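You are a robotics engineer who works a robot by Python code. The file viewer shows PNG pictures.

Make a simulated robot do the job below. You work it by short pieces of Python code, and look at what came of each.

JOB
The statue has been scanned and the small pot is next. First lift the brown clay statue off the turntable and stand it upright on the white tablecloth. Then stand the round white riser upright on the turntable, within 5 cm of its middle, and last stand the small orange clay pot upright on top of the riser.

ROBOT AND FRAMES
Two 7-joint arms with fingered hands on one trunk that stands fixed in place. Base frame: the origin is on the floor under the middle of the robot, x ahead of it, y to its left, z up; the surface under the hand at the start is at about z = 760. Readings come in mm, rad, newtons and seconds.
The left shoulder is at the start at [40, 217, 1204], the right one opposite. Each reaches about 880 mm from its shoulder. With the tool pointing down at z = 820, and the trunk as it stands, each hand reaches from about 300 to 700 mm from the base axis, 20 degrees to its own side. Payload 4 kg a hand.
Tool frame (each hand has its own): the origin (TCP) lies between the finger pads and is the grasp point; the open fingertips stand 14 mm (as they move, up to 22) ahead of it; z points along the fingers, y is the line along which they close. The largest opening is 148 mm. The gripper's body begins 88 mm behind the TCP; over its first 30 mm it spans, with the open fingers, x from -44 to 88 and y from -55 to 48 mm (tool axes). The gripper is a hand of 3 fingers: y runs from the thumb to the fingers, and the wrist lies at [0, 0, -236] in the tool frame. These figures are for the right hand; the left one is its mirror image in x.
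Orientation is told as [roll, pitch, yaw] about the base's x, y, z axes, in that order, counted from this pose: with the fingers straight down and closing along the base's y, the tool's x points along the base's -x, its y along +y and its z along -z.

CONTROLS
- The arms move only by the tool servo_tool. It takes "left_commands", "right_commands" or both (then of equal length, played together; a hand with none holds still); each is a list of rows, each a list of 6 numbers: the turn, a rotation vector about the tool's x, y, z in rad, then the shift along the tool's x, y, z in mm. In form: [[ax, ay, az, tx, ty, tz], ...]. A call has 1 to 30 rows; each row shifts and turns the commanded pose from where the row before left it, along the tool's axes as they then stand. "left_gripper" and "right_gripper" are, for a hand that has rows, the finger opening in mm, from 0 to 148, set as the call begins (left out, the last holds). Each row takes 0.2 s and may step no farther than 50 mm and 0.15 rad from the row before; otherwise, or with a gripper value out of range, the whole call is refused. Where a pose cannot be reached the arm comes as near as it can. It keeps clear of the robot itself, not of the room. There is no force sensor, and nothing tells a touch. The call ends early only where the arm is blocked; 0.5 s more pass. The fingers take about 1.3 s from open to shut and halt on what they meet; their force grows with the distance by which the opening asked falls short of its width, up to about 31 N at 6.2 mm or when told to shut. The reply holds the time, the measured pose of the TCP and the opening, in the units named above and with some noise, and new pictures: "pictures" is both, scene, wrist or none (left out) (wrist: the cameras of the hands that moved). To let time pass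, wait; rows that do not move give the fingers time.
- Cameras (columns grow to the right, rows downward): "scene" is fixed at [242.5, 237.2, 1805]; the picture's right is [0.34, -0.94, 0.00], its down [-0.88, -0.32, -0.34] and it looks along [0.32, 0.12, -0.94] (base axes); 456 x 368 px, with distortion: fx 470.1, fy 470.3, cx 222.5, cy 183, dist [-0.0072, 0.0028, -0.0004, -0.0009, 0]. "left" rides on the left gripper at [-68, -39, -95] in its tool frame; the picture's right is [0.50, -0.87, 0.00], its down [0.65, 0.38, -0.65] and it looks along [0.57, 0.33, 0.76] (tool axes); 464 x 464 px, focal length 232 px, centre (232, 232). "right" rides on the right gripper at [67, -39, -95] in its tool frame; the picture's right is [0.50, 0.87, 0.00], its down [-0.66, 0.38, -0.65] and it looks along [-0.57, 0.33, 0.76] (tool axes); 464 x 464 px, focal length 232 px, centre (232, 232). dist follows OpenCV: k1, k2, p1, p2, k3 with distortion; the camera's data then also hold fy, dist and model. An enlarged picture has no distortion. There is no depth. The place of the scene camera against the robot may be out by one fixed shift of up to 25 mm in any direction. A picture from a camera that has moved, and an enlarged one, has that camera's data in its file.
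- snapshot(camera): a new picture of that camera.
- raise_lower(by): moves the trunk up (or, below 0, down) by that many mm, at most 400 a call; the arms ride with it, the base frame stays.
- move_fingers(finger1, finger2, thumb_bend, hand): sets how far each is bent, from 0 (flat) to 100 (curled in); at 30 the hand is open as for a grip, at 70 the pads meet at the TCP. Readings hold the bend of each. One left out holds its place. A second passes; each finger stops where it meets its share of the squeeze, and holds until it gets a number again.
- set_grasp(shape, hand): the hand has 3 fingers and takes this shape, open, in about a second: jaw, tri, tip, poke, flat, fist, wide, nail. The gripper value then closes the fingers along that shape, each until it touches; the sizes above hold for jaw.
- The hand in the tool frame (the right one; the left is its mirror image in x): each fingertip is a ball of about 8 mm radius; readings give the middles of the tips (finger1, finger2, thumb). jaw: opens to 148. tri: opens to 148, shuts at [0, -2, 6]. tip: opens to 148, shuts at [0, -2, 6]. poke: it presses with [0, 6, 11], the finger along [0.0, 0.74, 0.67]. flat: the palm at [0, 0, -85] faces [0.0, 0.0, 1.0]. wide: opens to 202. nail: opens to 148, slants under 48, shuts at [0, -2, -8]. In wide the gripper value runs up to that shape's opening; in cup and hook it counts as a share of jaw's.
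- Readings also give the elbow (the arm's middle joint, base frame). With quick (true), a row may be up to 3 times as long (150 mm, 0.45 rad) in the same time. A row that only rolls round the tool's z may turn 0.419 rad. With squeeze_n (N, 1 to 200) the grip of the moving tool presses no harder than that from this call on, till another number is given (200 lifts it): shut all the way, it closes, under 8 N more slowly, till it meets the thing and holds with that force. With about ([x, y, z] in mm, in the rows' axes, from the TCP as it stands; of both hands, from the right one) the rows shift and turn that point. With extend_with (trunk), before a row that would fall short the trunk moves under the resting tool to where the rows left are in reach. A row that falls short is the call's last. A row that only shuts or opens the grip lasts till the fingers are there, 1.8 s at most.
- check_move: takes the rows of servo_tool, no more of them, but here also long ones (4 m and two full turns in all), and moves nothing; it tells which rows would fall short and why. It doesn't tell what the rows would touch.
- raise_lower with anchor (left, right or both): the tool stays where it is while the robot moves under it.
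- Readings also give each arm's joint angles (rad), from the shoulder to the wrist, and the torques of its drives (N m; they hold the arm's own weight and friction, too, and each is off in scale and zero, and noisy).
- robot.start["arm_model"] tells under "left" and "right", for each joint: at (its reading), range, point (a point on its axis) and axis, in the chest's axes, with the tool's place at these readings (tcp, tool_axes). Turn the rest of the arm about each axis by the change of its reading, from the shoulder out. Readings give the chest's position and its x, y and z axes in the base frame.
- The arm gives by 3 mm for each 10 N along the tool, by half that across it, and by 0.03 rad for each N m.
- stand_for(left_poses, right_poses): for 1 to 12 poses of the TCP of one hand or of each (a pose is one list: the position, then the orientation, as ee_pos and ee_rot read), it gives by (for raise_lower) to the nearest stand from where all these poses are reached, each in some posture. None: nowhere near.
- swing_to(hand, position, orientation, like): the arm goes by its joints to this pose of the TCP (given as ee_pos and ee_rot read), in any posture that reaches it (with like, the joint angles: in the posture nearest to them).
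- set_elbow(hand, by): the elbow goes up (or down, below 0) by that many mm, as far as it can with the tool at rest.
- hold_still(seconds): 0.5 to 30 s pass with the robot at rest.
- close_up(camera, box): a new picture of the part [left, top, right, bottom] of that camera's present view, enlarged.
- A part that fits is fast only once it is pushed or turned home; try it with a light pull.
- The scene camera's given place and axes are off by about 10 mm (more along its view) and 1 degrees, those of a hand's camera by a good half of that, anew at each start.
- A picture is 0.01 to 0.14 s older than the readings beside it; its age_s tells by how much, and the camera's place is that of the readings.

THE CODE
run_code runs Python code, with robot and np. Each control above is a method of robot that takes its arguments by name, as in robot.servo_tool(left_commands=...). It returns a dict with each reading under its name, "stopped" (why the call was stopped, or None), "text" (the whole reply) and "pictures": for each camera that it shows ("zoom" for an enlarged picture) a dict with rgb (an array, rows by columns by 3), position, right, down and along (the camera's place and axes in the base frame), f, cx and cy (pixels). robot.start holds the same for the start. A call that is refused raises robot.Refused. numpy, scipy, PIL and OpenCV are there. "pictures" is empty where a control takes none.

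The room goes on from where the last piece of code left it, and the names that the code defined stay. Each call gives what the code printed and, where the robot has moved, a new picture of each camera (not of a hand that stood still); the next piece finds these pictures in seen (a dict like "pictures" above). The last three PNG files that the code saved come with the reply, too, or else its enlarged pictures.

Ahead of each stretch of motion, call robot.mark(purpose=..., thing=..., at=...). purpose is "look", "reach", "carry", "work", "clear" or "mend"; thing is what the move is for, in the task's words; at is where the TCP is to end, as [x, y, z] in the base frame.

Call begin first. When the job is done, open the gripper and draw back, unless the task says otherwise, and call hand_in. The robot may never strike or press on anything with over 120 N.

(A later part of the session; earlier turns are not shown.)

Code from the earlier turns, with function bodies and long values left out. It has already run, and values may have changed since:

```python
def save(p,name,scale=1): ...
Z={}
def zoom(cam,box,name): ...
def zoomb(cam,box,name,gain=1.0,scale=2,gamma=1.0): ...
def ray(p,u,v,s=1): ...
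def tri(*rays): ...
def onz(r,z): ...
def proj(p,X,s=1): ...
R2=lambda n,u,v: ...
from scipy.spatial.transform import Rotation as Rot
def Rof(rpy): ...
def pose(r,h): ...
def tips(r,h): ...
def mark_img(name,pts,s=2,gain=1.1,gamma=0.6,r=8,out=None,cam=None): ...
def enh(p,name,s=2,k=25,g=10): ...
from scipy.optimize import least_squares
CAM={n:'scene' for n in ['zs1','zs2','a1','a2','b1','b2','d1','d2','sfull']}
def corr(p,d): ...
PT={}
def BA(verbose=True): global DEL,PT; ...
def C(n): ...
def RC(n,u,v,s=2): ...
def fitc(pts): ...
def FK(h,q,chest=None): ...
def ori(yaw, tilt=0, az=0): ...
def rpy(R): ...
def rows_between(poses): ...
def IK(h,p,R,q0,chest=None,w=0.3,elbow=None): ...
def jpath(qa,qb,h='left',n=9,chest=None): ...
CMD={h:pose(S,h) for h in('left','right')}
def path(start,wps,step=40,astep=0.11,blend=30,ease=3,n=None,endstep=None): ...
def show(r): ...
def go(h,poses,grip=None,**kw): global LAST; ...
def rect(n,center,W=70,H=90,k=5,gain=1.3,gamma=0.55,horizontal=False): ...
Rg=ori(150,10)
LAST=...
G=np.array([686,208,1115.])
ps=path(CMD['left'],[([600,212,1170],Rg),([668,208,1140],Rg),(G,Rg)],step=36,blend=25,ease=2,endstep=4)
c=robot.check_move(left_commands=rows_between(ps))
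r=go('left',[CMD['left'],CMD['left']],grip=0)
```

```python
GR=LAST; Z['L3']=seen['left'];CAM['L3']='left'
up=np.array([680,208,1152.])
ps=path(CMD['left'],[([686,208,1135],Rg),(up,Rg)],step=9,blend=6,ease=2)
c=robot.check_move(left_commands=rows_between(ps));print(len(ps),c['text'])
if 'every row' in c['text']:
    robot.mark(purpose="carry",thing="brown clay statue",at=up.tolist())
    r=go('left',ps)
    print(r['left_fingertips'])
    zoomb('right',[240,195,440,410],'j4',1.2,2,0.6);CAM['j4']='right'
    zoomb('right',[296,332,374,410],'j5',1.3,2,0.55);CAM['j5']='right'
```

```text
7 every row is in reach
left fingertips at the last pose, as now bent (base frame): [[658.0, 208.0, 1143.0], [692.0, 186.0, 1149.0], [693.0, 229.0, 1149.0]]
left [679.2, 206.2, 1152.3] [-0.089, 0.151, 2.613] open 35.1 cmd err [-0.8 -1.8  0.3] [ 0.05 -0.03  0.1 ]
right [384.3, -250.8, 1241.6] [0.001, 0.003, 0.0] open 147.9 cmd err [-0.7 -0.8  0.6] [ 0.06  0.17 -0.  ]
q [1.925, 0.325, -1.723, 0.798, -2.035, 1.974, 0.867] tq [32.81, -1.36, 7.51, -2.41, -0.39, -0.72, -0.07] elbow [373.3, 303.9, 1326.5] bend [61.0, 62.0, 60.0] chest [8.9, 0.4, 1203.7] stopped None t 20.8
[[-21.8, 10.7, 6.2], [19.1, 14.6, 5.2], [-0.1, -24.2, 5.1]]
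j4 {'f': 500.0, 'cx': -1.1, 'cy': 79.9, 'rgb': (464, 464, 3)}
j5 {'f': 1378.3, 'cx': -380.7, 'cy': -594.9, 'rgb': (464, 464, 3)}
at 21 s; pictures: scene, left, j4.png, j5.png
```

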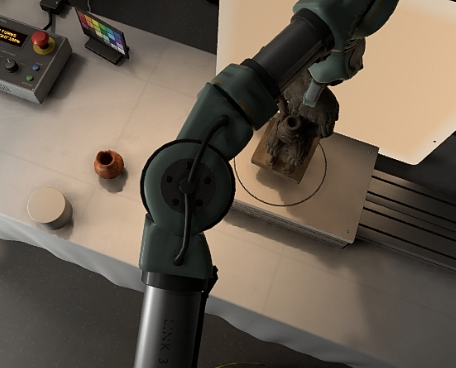

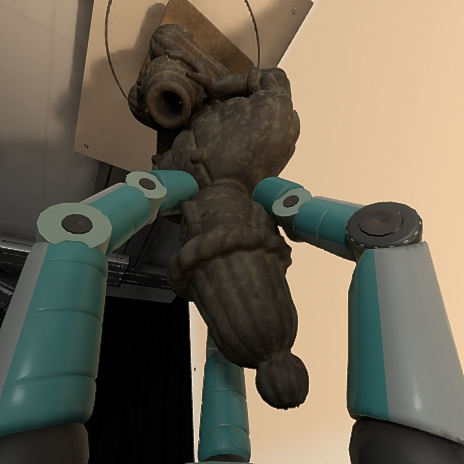

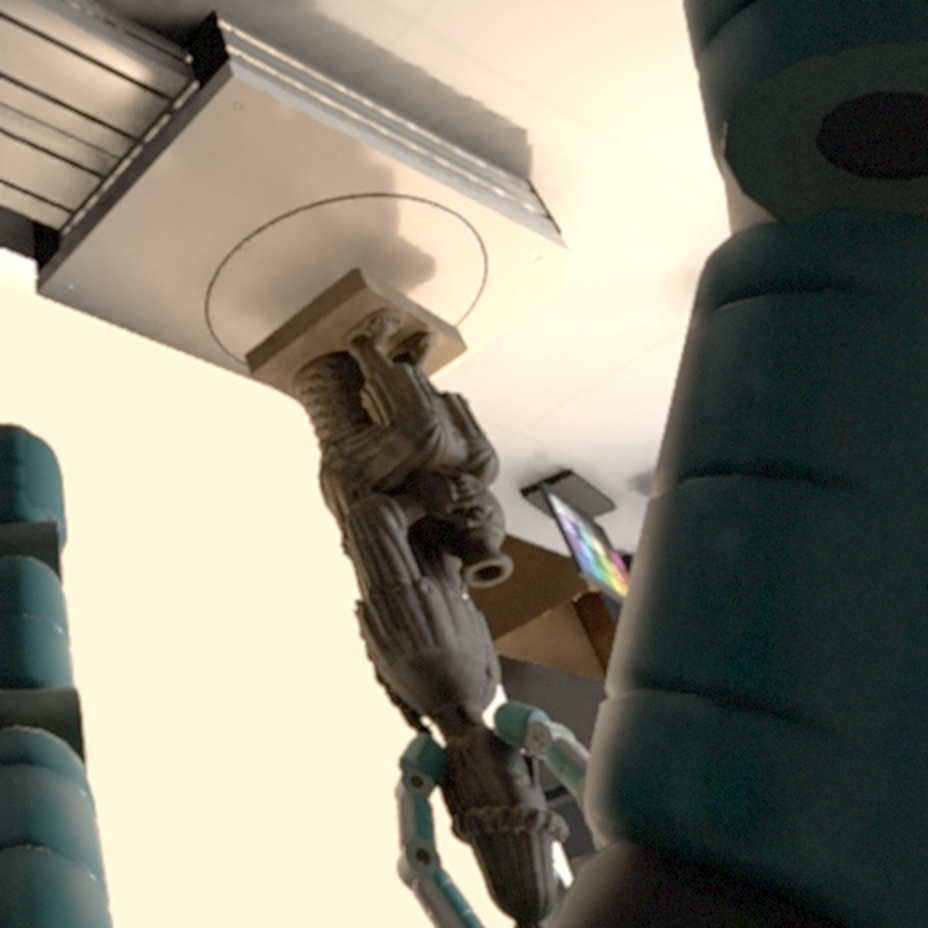

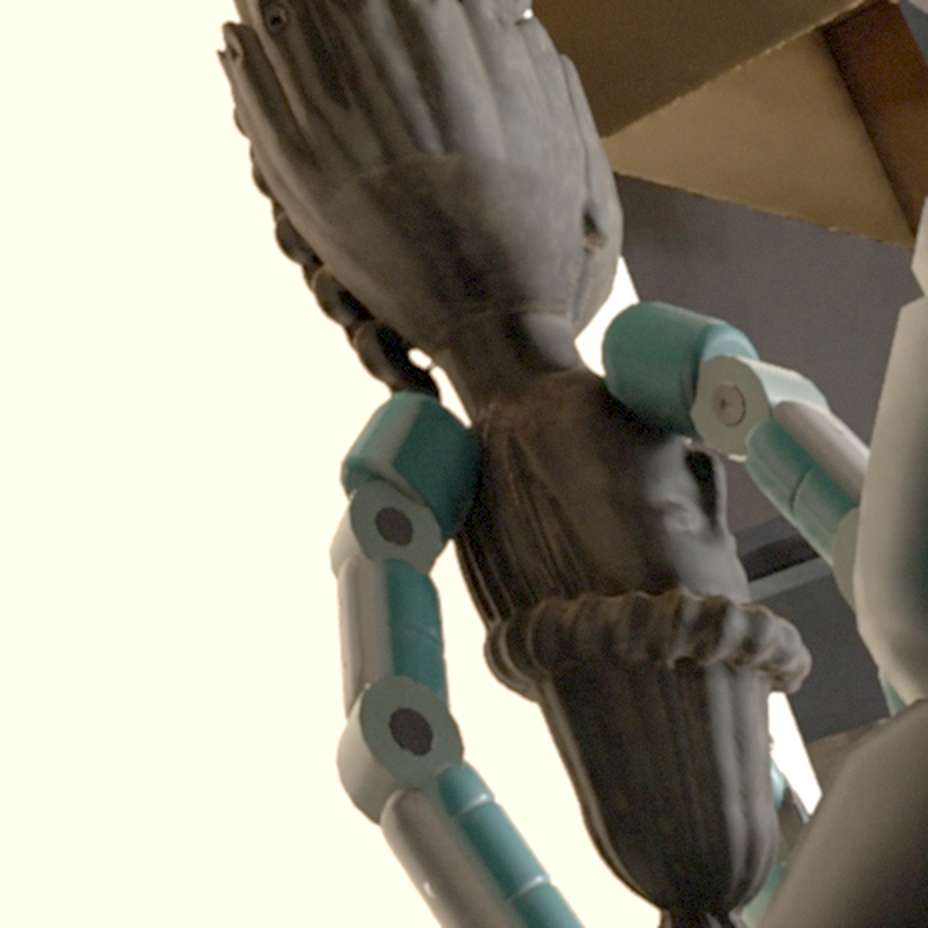

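```python
Z['L4']=seen['left'];CAM['L4']='left'
def pnp(obs,x0=np.zeros(6),c0=np.array([688,208,1105.])):
    def f(x):
        R=Rot.from_rotvec(x[:3]).as_matrix()
        return np.concatenate([(proj(C(pic),R@(PT[n]-c0)+c0+x[3:],2)-[u,v])/sg for n,pic,u,v,sg in obs])
    r=least_squares(f,x0,loss='soft_l1');print('rot deg',np.degrees(r.x[:3]),'shift',r.x[3:],'res',r.fun.round(1))
    R=Rot.from_rotvec(r.x[:3]).as_matrix()
    return r.x,(lambda X:(np.asarray(X)-c0)@R.T+c0+r.x[3:])
x,T=pnp([('plFRt','j4',363,288,2),('plFRb','j4',357,270,2),('plFLt','j4',466,348,2),('plBRt','j4',250,376,2),('jug','j4',487,570,2),('button','j5',595,220,5),('nose','j5',712,452,5),('hat','L4',565,760,6),('jug','L4',342,207,4),('button','L4',398,310,4)])
ZT=838.3
base=np.array([[608,161.5,ZT],[611,269.5,ZT],[716,266,ZT],[713,158,ZT]])
print(T(base))
```

```text
rot deg [-0.66 -4.25 -4.8 ] shift [-6.2  -0.89 39.41] res [ 0.8  0.2 -0.  -0.3 -0.2 -0.2  0.2  0.9 -0.4  0.4 -0.3 -0.6  0.5  1.1 -0.3 -1.4  0.   1.3 -0.2 -0.1]
[[617.99 163.53 872.89]
 [630.05 270.89 872.2 ]
 [734.1  258.67 880.05]
 [722.04 151.3  880.74]]
at 21 s; pictures: none, as the robot has not moved
```

```python
hov=np.array([462,-13,1056.])
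ps=path(CMD['left'],[([468,-6,1152],Rg),(hov,Rg)],step=28,blend=35,ease=4)
print(np.array([p for p,_ in ps]).round(0))
c=robot.check_move(left_commands=rows_between(ps));print(len(ps),c['text'])
if 'every row' in c['text']:
    robot.mark(purpose="carry",thing="brown clay statue",at=hov.tolist())
    r=go('left',ps)
    print(r['left_fingertips'])
    r=robot.snapshot(camera='right');Z['R3']=r['pictures']['right'];CAM['R3']='right';mark_img(None,[],cam=Z['R3'],out='m1')
```

```text
[[ 680.  208. 1152.]
 [ 675.  203. 1152.]
 [ 666.  194. 1152.]
 [ 652.  180. 1152.]
 [ 633.  161. 1152.]
 [ 615.  142. 1152.]
 [ 596.  123. 1152.]
 [ 577.  104. 1152.]
 [ 559.   86. 1152.]
 [ 540.   67. 1152.]
 [ 521.   48. 1152.]
 [ 503.   29. 1152.]
 [ 485.   11. 1150.]
 [ 473.   -1. 1141.]
 [ 466.   -8. 1122.]
 [ 464.  -10. 1096.]
 [ 463.  -12. 1076.]
 [ 462.  -13. 1063.]
 [ 462.  -13. 1056.]]
19 every row is in reach
left fingertips at the last pose, as now bent (base frame): [[439.0, -12.0, 1045.0], [472.0, -35.0, 1052.0], [475.0, 8.0, 1053.0]]
left [462.2, -12.8, 1055.7] [-0.085, 0.149, 2.615] open 35.0 cmd err [ 0.2  0.2 -0.3] [-0.09  0.18  0.18]
right [383.0, -253.1, 1241.6] [0.001, 0.003, 0.0] open 147.9 cmd err [-2.  -3.1  0.6] [ 0.06  0.17 -0.  ]
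q [1.772, 0.222, -1.539, 1.824, -2.175, 1.95, 2.019] tq [25.46, 1.57, 11.23, -1.82, -0.76, -0.42, -0.05] elbow [394.3, 267.8, 1276.8] bend [61.0, 63.0, 60.0] chest [7.0, -1.7, 1204.7] stopped None t 25.5
[[-22.6, 9.6, 6.0], [18.2, 13.7, 5.2], [-0.1, -24.2, 5.1]]
at 26 s; pictures: scene, left, m1.png
```

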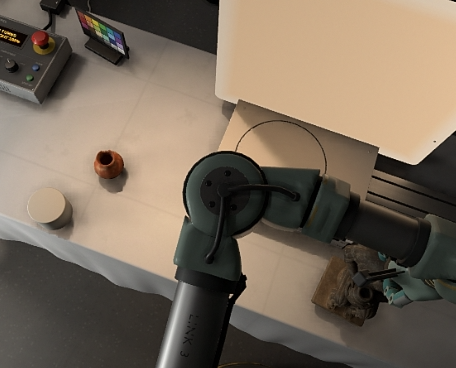

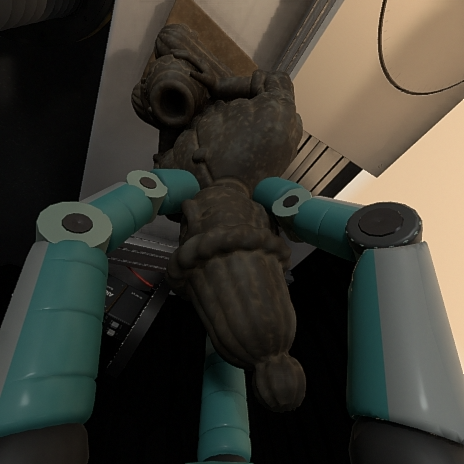

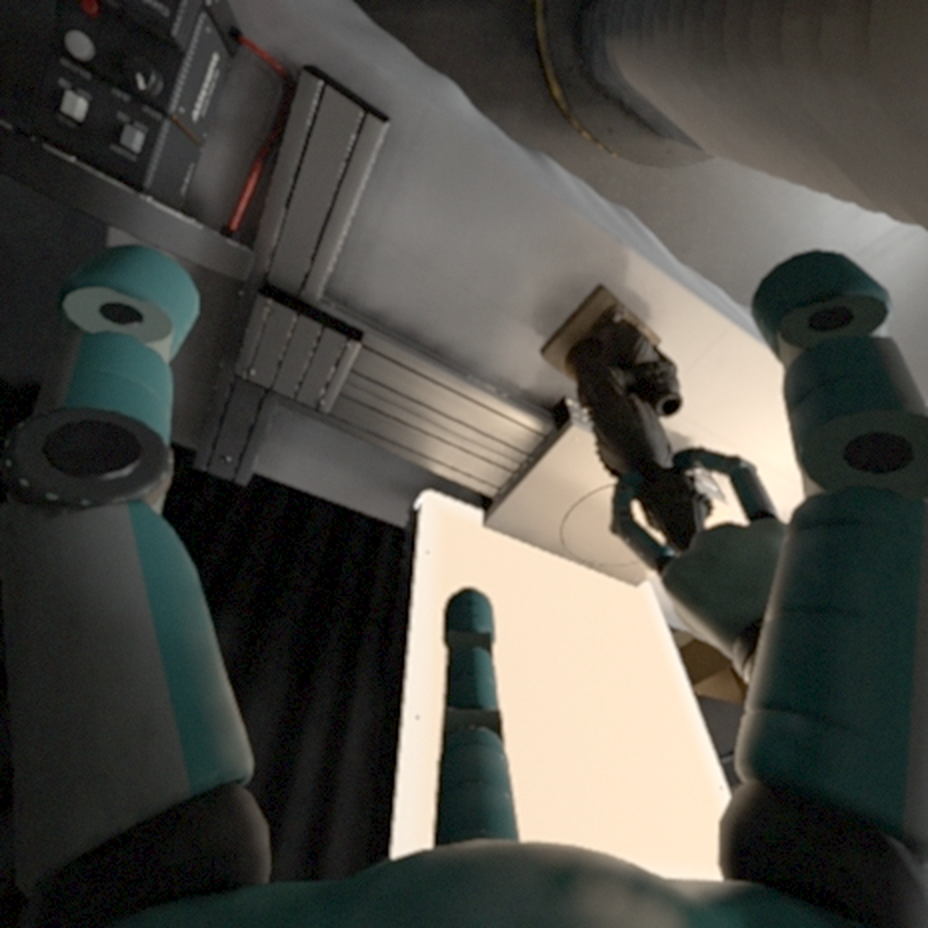

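```python
Z['L5']=seen['left'];CAM['L5']='left'
zoomb('right',[262,135,362,235],'m2',1.3,2,0.55);CAM['m2']='right'
zoomb('scene',[300,235,400,335],'m3',1.3,2,0.55);CAM['m3']='scene'
mark_img(None,[],cam=C('L5'),out='m4')
```

```text
m2 {'f': 1075.1, 'cx': -139.2, 'cy': 450.1, 'rgb': (464, 464, 3)}
m3 {'f': 1745.6, 'cx': -246.7, 'cy': -193.3, 'rgb': (373, 456, 3)}
at 26 s; pictures: m2.png, m3.png, m4.png
```

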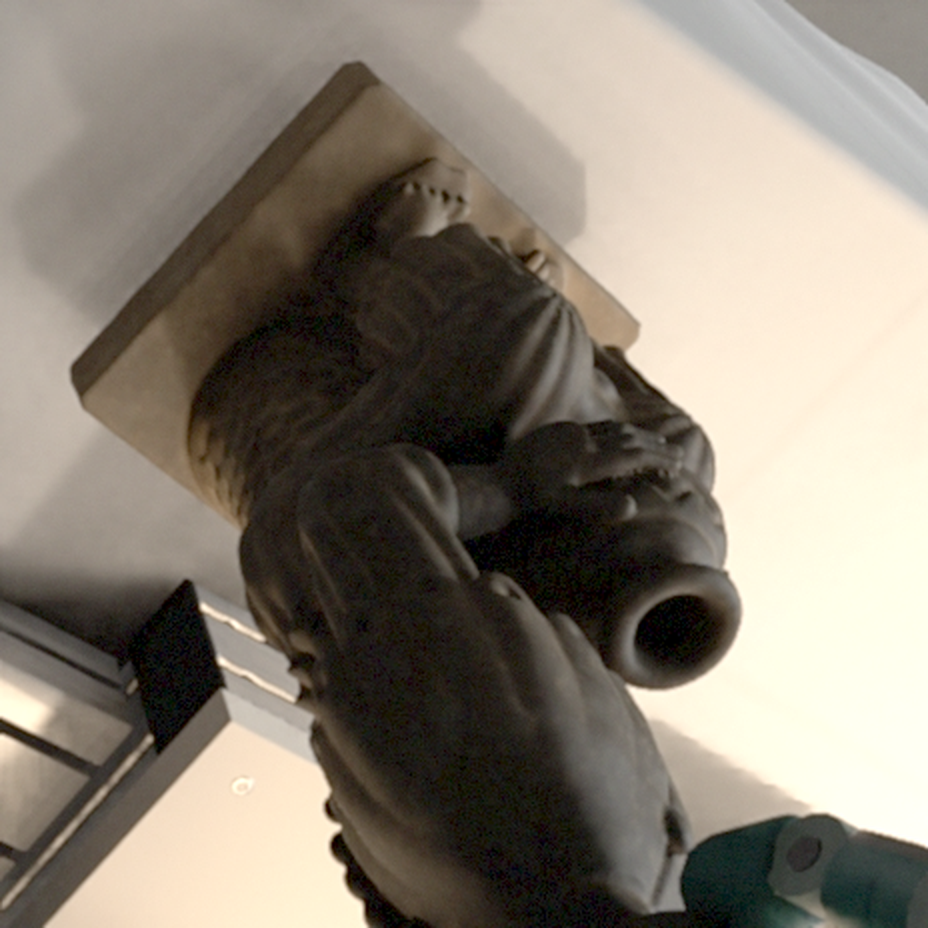

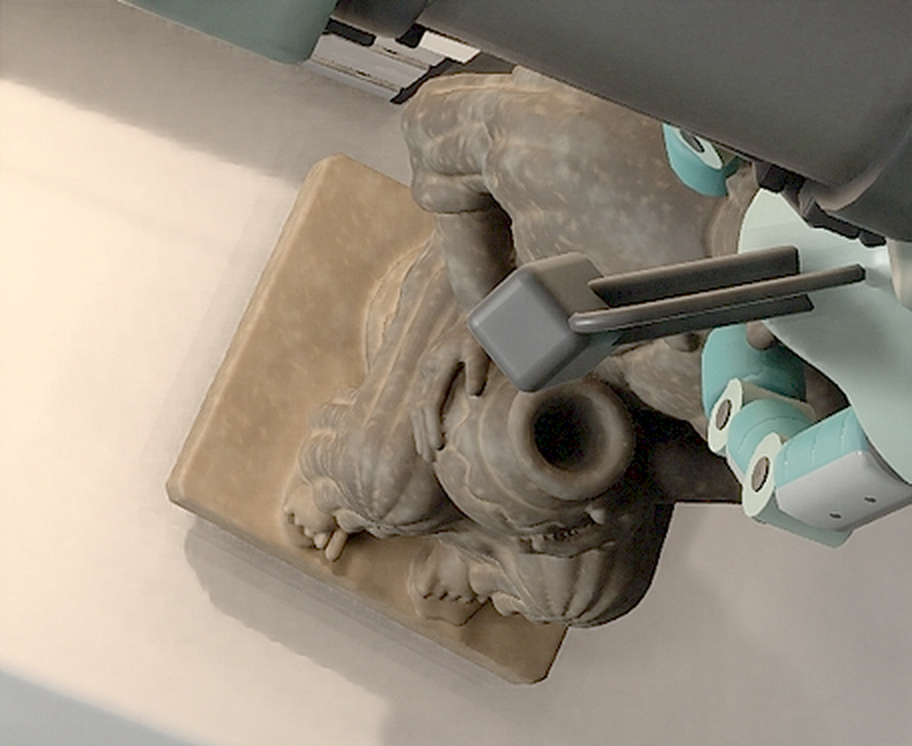

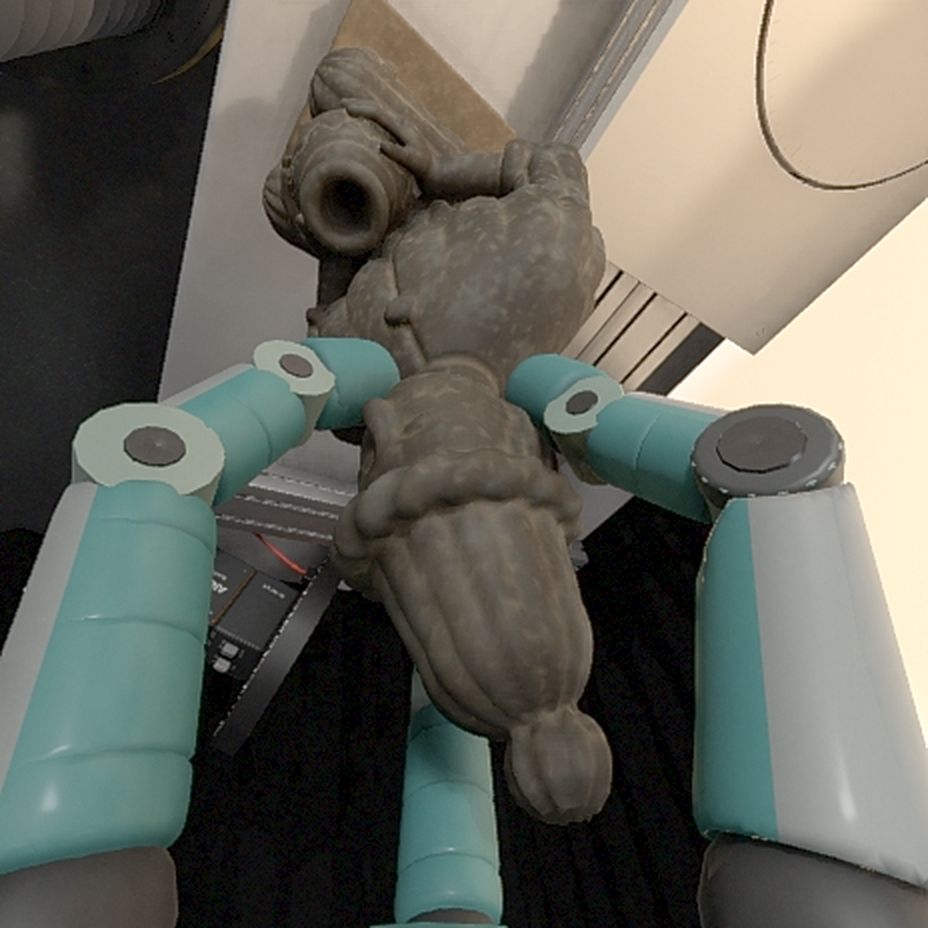

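```python
x,T=pnp([('plFRt','m2',372,85,3),('plFRb','m2',354,62,3),('plFLt','m2',638,330,3),('plBRt','m2',82,401,3),('jug','m2',675,628,3),('jug','m3',571,438,3),('plFLt','m3',168,491,3),('plFRt','m3',543,679,4),('hat','L5',558,766,6),('jug','L5',345,202,4),('button','L5',400,310,4)],x0=np.r_[0,0,0,-220,-220,-57.])
print(T(base),T(np.array([688,208,1105.])))
print(proj(C('m2'),PT['sFR'],2))
```

```text
rot deg [-0.53 -4.48 -5.9 ] shift [-225.6  -218.78  -55.19] res [ 0.4 -0.4  0.7 -0.7  0.7 -0.8  0.2  0.7  0.1  0.6  1.  -4.5  5.4 -2.1  0.6 -1.7 -0.8 -2.6 -0.7  0.3 -1.1 -2.2]
[[398.94 -52.37 777.91]
 [413.03  54.75 777.58]
 [516.8   40.52 785.83]
 [502.7  -66.59 786.15]] [ 462.4   -10.78 1049.81]
[247.59 780.96]
at 26 s; pictures: none, as the robot has not moved
```

```python
pts_=[[462,-13,1051],[462,-13,1045],[462,-13,1040],[462.5,-13,1037],[465,-13.4,1035.3],[470,-14.2,1034],[475.5,-15,1033],[480.5,-15.7,1032],[483.5,-16,1031.3]]
ps=[CMD['left']]+[(np.array(p,float),Rg) for p in pts_]
robot.mark(purpose="carry",thing="brown clay statue",at=pts_[-1])
r=go('left',ps)
print(r['left_fingertips'])
zoomb('right',[262,135,362,235],'n2',1.3,2,0.55);CAM['n2']='right'
zoomb('scene',[300,235,400,335],'n3',1.3,2,0.55);CAM['n3']='scene'
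```

```text
left [484.5, -15.1, 1030.7] [-0.088, 0.15, 2.614] open 35.1 cmd err [ 1.   0.9 -0.6] [0.03 0.05 0.15]
right [382.8, -253.3, 1241.6] [0.001, 0.003, 0.0] open 147.9 cmd err [-2.2 -3.3  0.6] [ 0.06  0.17 -0.  ]
q [1.73, 0.208, -1.574, 1.752, -2.203, 1.904, 1.983] tq [24.71, 1.6, 10.48, -1.34, -0.92, -0.41, -0.09] elbow [398.0, 262.0, 1263.3] bend [61.0, 63.0, 60.0] chest [6.8, -1.9, 1204.7] stopped None t 28.2
[[-22.1, 10.1, 6.4], [18.2, 13.7, 5.2], [-0.1, -24.2, 5.1]]
n2 {'f': 1075.1, 'cx': -139.2, 'cy': 450.1, 'rgb': (464, 464, 3)}
n3 {'f': 1745.6, 'cx': -246.7, 'cy': -193.3, 'rgb': (373, 456, 3)}
at 28 s; pictures: scene, left, n2.png, n3.png
```

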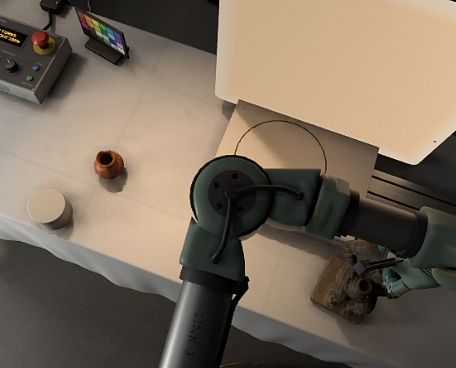

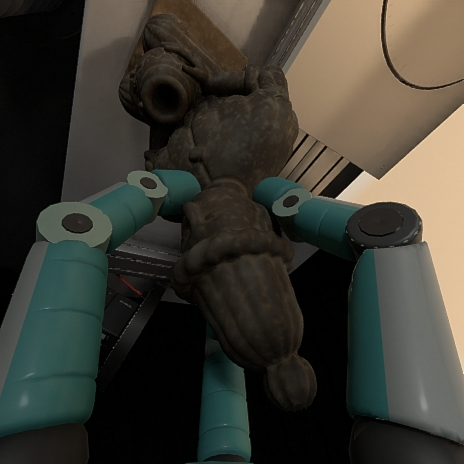

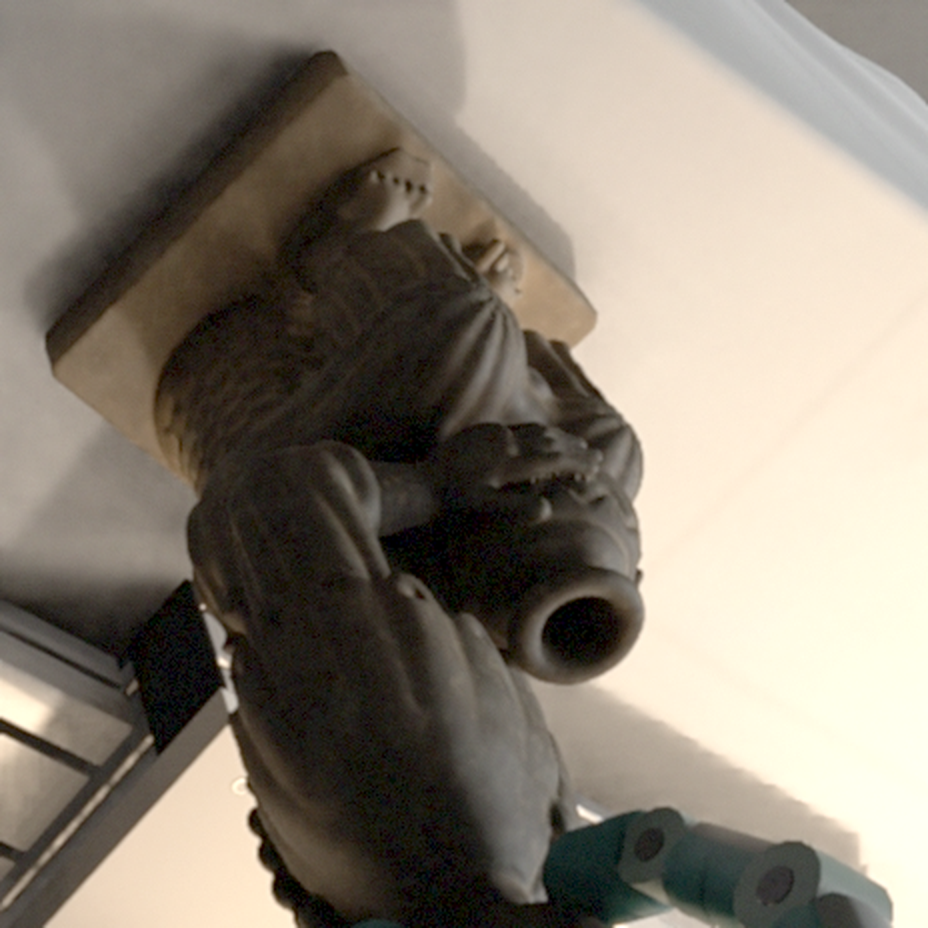

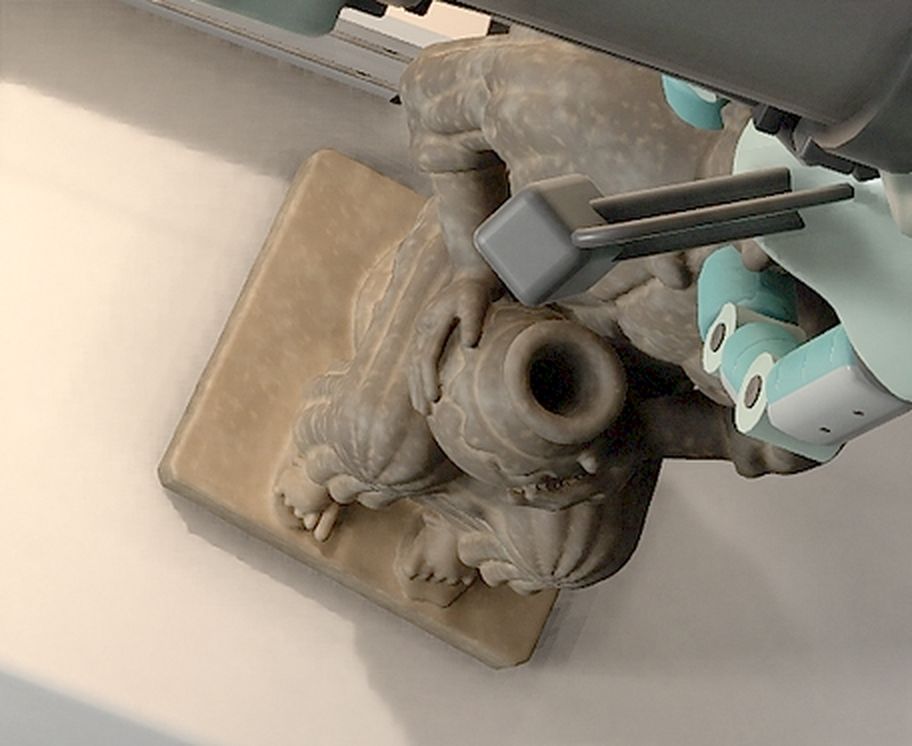

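```python
Z['L6']=seen['left'];CAM['L6']='left'
x,T=pnp([('plFRt','n2',341,72,3),('plFRb','n2',325,51,3),('plFLt','n2',595,317,3),('plBRt','n2',55,371,3),('jug','n2',575,626,3),('jug','n3',564,381,6),('plFLt','n3',161,471,5),('plFRt','n3',523,660,6),('hat','L6',581,764,8),('jug','L6',330,193,4)],x0=x)
print(T(base),T(np.array([688,208,1105.])))
```

```text
rot deg [-0.05 -0.97 -6.81] shift [-204.44 -222.81  -79.36] res [-0.2  0.9  1.  -0.8  0.7 -0.1 -0.5  0.1  0.4 -0.2  1.2 -1.1  3.  -0.5  0.7 -0.5 -0.5 -1.6 -0.  -0.2]
[[403.12 -52.   757.62]
 [418.9   54.88 757.69]
 [522.73  38.96 759.46]
 [506.95 -67.92 759.4 ]] [ 483.56  -14.81 1025.64]
at 28 s; pictures: none, as the robot has not moved
```

```python
robot.mark(purpose="carry",thing="brown clay statue",at=[486.5,-16.4,1029.5])
r=go('left',[CMD['left'],(np.array([486.5,-16.4,1029.5]),Rg)])
robot.mark(purpose="clear",thing="brown clay statue",at=[486.5,-16.4,1029.5])
r=go('left',[CMD['left'],CMD['left']],grip=135)
zoomb('right',[262,135,400,290],'o2',1.3,2,0.55);CAM['o2']='right'
```

```text
left [486.3, -16.2, 1030.8] [-0.088, 0.15, 2.614] open 35.5 cmd err [-0.2  0.2  1.3] [0.03 0.05 0.15]
right [382.7, -253.3, 1241.6] [0.001, 0.003, 0.0] open 147.9 cmd err [-2.3 -3.3  0.6] [ 0.06  0.17 -0.  ]
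q [1.726, 0.206, -1.578, 1.74, -2.203, 1.899, 1.974] tq [23.72, 0.94, 9.42, -0.66, -0.51, -0.05, -0.05] elbow [398.6, 260.7, 1263.5] bend [62.0, 63.0, 60.0] chest [6.6, -2.0, 1204.7] stopped None t 29.0
left [487.3, -16.4, 1029.6] [-0.09, 0.152, 2.614] open 134.7 cmd err [0.8 0.  0.1] [ 0.07 -0.11  0.17]
right [382.3, -252.6, 1241.4] [0.001, 0.001, 0.0] open 147.9 cmd err [-2.7 -2.6  0.4] [ 0.06  0.06 -0.  ]
q [1.724, 0.204, -1.581, 1.737, -2.206, 1.897, 1.974] tq [18.36, 0.39, 6.32, -0.42, -0.06, -0.1, -0.05] elbow [400.9, 260.9, 1261.7] bend [34.0, 34.0, 34.0] chest [5.8, -1.4, 1204.8] stopped None t 31.0
o2 {'f': 693.6, 'cx': -64.4, 'cy': 290.4, 'rgb': (464, 464, 3)}
at 31 s; pictures: scene, left, o2.png
```

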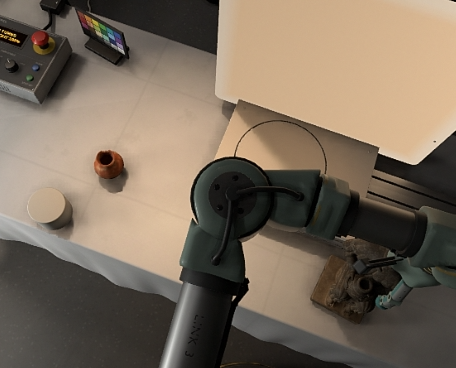

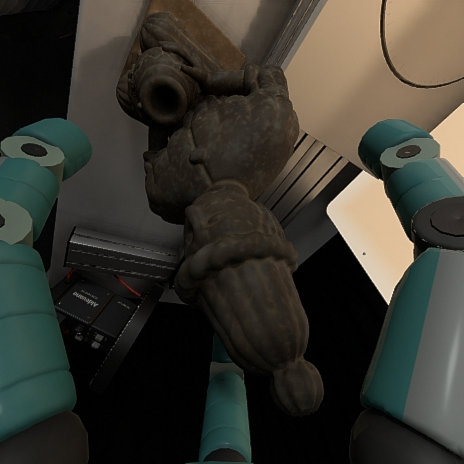

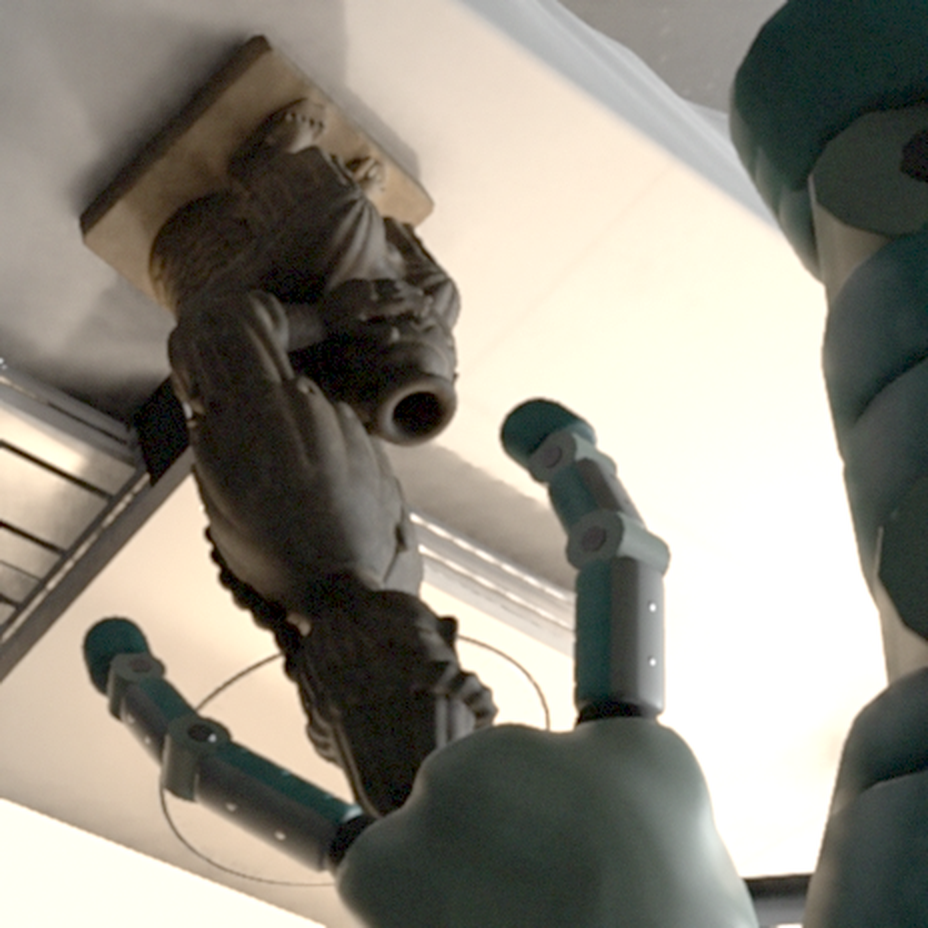

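```python
Rr=ori(150,4,0)
preR=np.array([401.5,651.5,875.])
ps=path(CMD['left'],[([484,-15,1165],Rg),([462,170,1150],Rg),([410,610,950],Rr),(preR,Rr)],step=45,blend=35,ease=2,endstep=3)
print(np.array([p for p,_ in ps]).round(0))
c=robot.check_move(left_commands=rows_between(ps));print(len(ps),c['text'])
if 'every row' in c['text']:
    robot.mark(purpose="reach",thing="round white riser",at=preR.tolist())
    r=go('left',ps)
```

```text
[[ 486.  -16. 1030.]
 [ 486.  -16. 1051.]
 [ 485.  -16. 1095.]
 [ 484.  -14. 1138.]
 [ 482.    5. 1160.]
 [ 477.   45. 1160.]
 [ 472.   88. 1157.]
 [ 467.  132. 1153.]
 [ 462.  174. 1146.]
 [ 457.  214. 1130.]
 [ 452.  253. 1112.]
 [ 447.  293. 1094.]
 [ 443.  332. 1076.]
 [ 438.  372. 1058.]
 [ 433.  411. 1040.]
 [ 429.  451. 1022.]
 [ 424.  490. 1004.]
 [ 419.  530.  986.]
 [ 415.  569.  968.]
 [ 410.  605.  946.]
 [ 406.  630.  913.]
 [ 403.  644.  888.]
 [ 402.  652.  875.]]
23 every row is in reach
left fingertips at the last pose, as now bent (base frame): [[328.0, 652.0, 863.0], [439.0, 586.0, 871.0], [440.0, 717.0, 871.0]]
left [401.5, 653.4, 873.8] [-0.033, 0.061, 2.616] open 134.8 cmd err [ 0.   1.9 -1.2] [-0.11  0.03 -0.06]
right [381.8, -251.1, 1241.8] [-0.001, 0.003, 0.0] open 147.9 cmd err [-3.2 -1.1  0.8] [-0.06  0.17  0.  ]
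q [1.487, 1.412, -1.81, 1.239, -1.862, 1.408, 0.452] tq [9.72, 1.93, 5.63, -0.06, -0.02, 0.01, 0.0] elbow [127.5, 572.6, 1193.7] bend [34.0, 34.0, 34.0] chest [3.0, 2.9, 1207.0] stopped None t 36.6
at 37 s; pictures: scene, left
```

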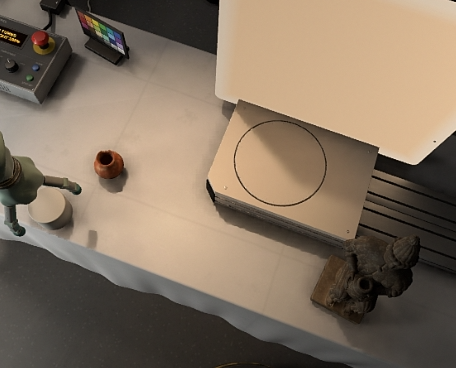

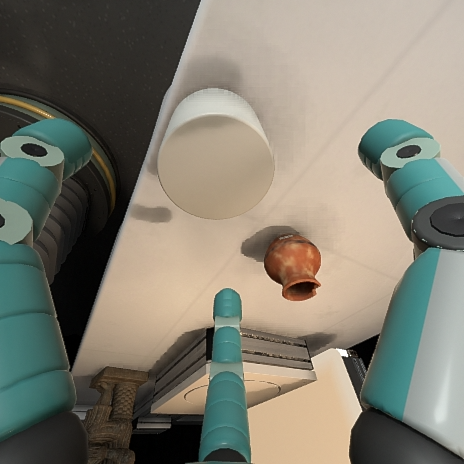

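```python
Z['L7']=seen['left'];CAM['L7']='left'
zoomb('left',[145,80,290,225],'p1',1.0,2,1);CAM['p1']='left'
zoomb('left',[250,222,335,307],'p2',1.0,2,.8);CAM['p2']='left'
zoomb('scene',[225,110,335,215],'p3',1.1,2,.7);CAM['p3']='scene'
def circ(c,r,n=40): 
    a=np.linspace(0,2*np.pi,n,endpoint=False);return np.array(c)+r*np.c_[np.cos(a),np.sin(a),0*a]
mark_img('p1',list(circ([401.5,651.5,814.5],40))+list(circ([401.5,651.5,758.3],40)),r=0.1,gain=1,gamma=1)
mark_img('p2',list(circ([541,575,828],21))+list(circ([541,575,790],33.5)),r=0.1,gain=1,gamma=.8)
mark_img('p3',list(circ([665.4,213.2,838.3],101.3)),r=0.1,gain=1.1,gamma=.7)
```

```text
p1 {'f': 741.4, 'cx': 278.4, 'cy': 486.4, 'rgb': (464, 464, 3)}
p2 {'f': 1264.8, 'cx': -98.3, 'cy': 54.6, 'rgb': (464, 464, 3)}
p3 {'f': 1667.0, 'cx': 23.7, 'cy': 258.7, 'rgb': (373, 456, 3)}
at 37 s; pictures: p1.png, p2.png, p3.png
```

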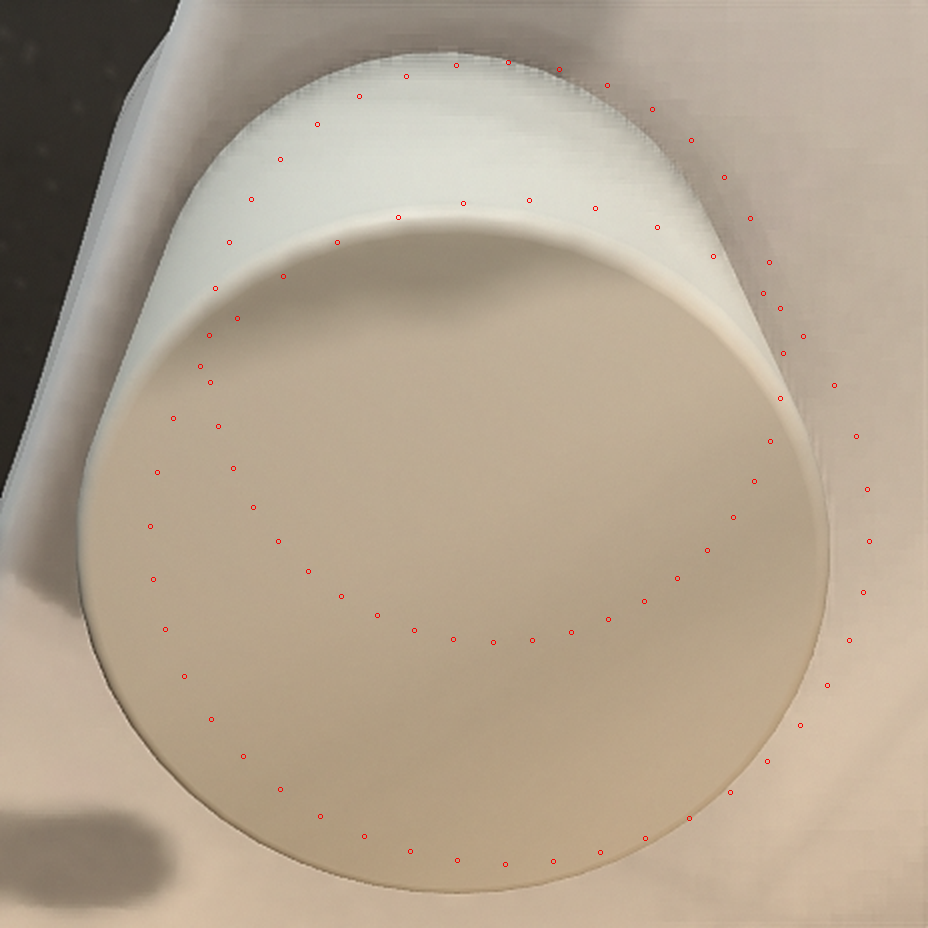

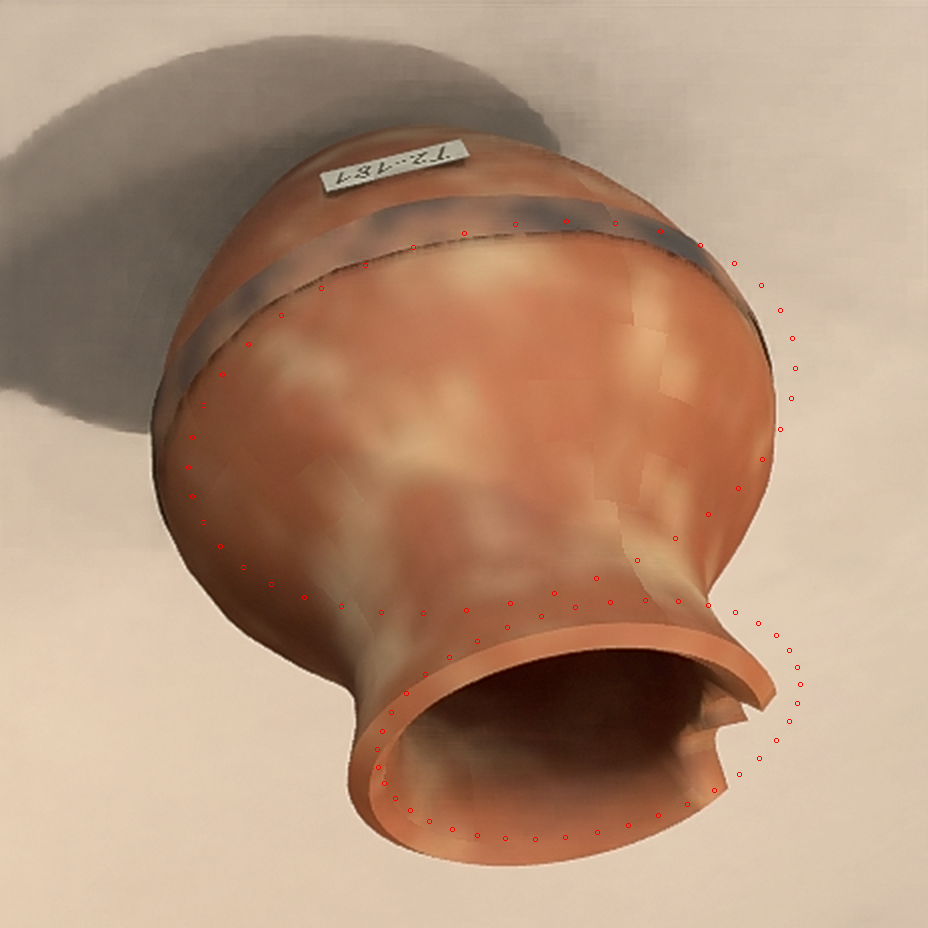

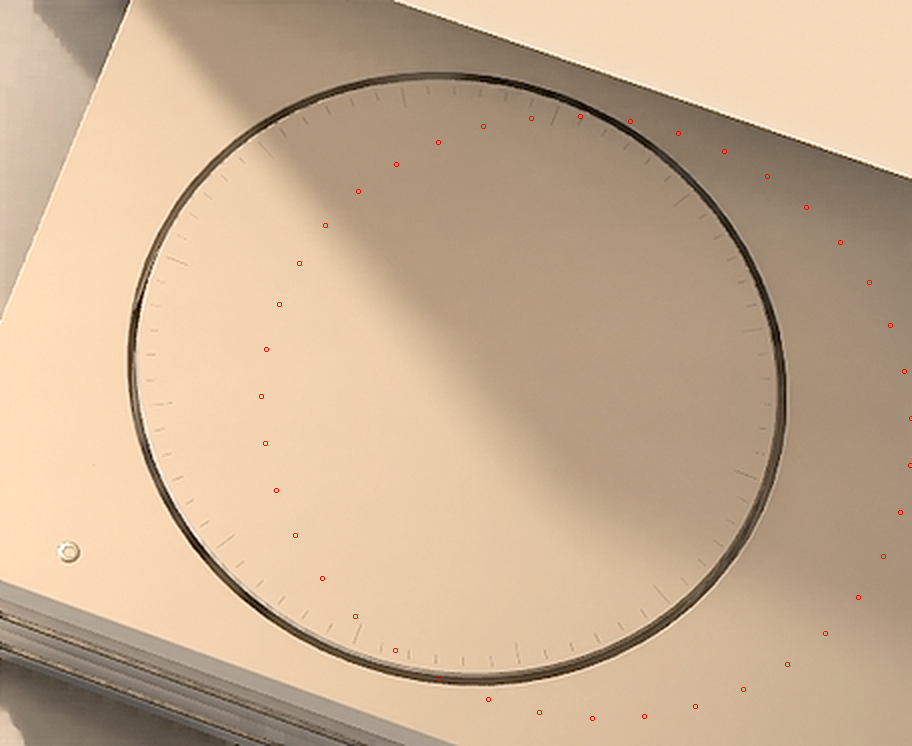

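```python
top=[(78,530),(130,385),(250,275),(450,220),(650,275),(780,400),(830,550),(770,740),(620,858),(460,893),(280,848),(130,720)]
for z in(811,813,815,817): print('top',z,fitc([onz(RC('p1',u,v),z) for u,v in top]))
print('bot',fitc([onz(RC('p1',u,v),758.3) for u,v in[(195,185),(250,120),(340,70),(445,52),(550,72),(630,122),(690,190)]]))
rim=[(348,780),(375,712),(480,652),(620,623),(730,650),(775,695),(690,812),(600,852),(500,865),(400,845)]
for z in(824,826,828,830): print('rim',z,fitc([onz(RC('p2',u,v),z) for u,v in rim]))
band=[(170,430),(200,370),(280,298),(400,252),(560,230),(680,255),(745,310)]
for z in(786,789,792): print('band',z,fitc([onz(RC('p2',u,v),z) for u,v in band]))
print('tt',fitc([onz(RC('p3',u,v),838.3) for u,v in[(131,360),(200,180),(440,75),(690,175),(782,400),(715,585),(480,680),(230,575)]]))
im=rect('p2',[541,575,795],W=50,H=50,k=8,gain=1,gamma=.8);im.save('q1.png')
```

```text
top 811 (array([403.53, 644.01]), np.float64(41.3), np.float64(0.6))
top 813 (array([402.98, 644.98]), np.float64(40.8), np.float64(0.6))
top 815 (array([402.44, 645.95]), np.float64(40.2), np.float64(0.6))
top 817 (array([401.89, 646.92]), np.float64(39.7), np.float64(0.6))
bot (array([400.93, 648.  ]), np.float64(39.9), np.float64(0.2))
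rim 824 (array([547.21, 567.03]), np.float64(21.6), np.float64(0.5))
rim 826 (array([544.53, 569.21]), np.float64(21.3), np.float64(0.5))
rim 828 (array([541.85, 571.38]), np.float64(21.0), np.float64(0.5))
rim 830 (array([539.18, 573.56]), np.float64(20.7), np.float64(0.5))
band 786 (array([544.73, 569.59]), np.float64(33.6), np.float64(0.6))
band 789 (array([541.63, 572.11]), np.float64(33.0), np.float64(0.6))
band 792 (array([538.52, 574.62]), np.float64(32.4), np.float64(0.6))
tt (array([664.96, 212.82]), np.float64(101.0), np.float64(1.3))
p2 ex [-0.62 -0.78  0.  ] d [ 0.63 -0.5  -0.59]
at 37 s; pictures: q1.png
```

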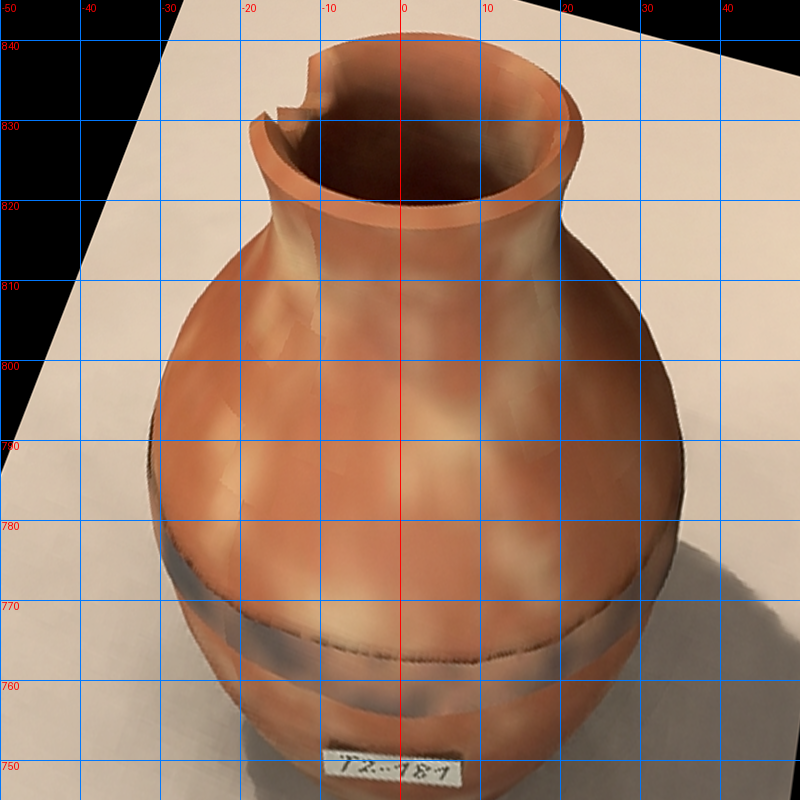

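```python
GRi=np.array([401,647,798.])
ps=path(CMD['left'],[([401,647,840],Rr),(GRi,Rr)],step=24,blend=15,ease=2,endstep=3)
c=robot.check_move(left_commands=rows_between(ps));print(len(ps),c['text'])
if 'every row' in c['text']:
    robot.mark(purpose="reach",thing="round white riser",at=GRi.tolist())
    r=go('left',ps,grip=115)
    r=go('left',[CMD['left'],CMD['left']],grip=0,squeeze_n=18)
    print(r['left_fingertips'],tips(r,'left'))
    zoomb('scene',[0,150,110,260],'r1',1.1,2,.7)
```

```text
6 every row is in reach
left fingertips at the last pose, as now bent (base frame): [[327.0, 648.0, 786.0], [439.0, 582.0, 794.0], [439.0, 712.0, 794.0]]
left [400.9, 647.7, 796.8] [-0.033, 0.061, 2.616] open 111.1 cmd err [-0.1  0.7 -1.2] [-0.11  0.03 -0.06]
right [381.9, -251.1, 1241.8] [-0.001, 0.003, 0.0] open 147.9 cmd err [-3.1 -1.1  0.8] [-0.06  0.17  0.  ]
q [1.272, 1.33, -1.812, 1.147, -1.7, 1.157, 0.501] tq [9.59, 4.8, 4.83, -0.87, 0.12, -0.15, -0.02] elbow [146.4, 562.6, 1166.7] bend [40.0, 40.0, 40.0] chest [3.2, 2.8, 1207.0] stopped None t 38.1
left [400.9, 647.7, 796.5] [-0.032, 0.06, 2.618] open 73.0 cmd err [-0.1  0.7 -1.5] [-0.13  0.11  0.05]
right [381.9, -250.9, 1241.8] [-0.001, 0.003, 0.0] open 147.9 cmd err [-3.1 -0.9  0.8] [-0.06  0.17  0.  ]
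q [1.272, 1.33, -1.813, 1.147, -1.702, 1.159, 0.501] tq [10.43, 4.84, 4.81, -0.83, 0.06, 0.05, -0.05] elbow [146.4, 562.6, 1166.7] bend [49.0, 52.0, 50.0] chest [3.2, 3.0, 1207.0] stopped None t 40.5
[[-39.6, 22.7, 6.4], [35.7, 20.6, 6.5], [-0.2, -45.0, 6.4]] [[355.8  647.78 787.02]
 [421.94 612.02 791.5 ]
 [423.58 686.78 791.54]]
r1 {'f': 1590.5, 'cx': 794.8, 'cy': 111.5, 'rgb': (373, 456, 3)}
at 41 s; pictures: scene, left, r1.png
```

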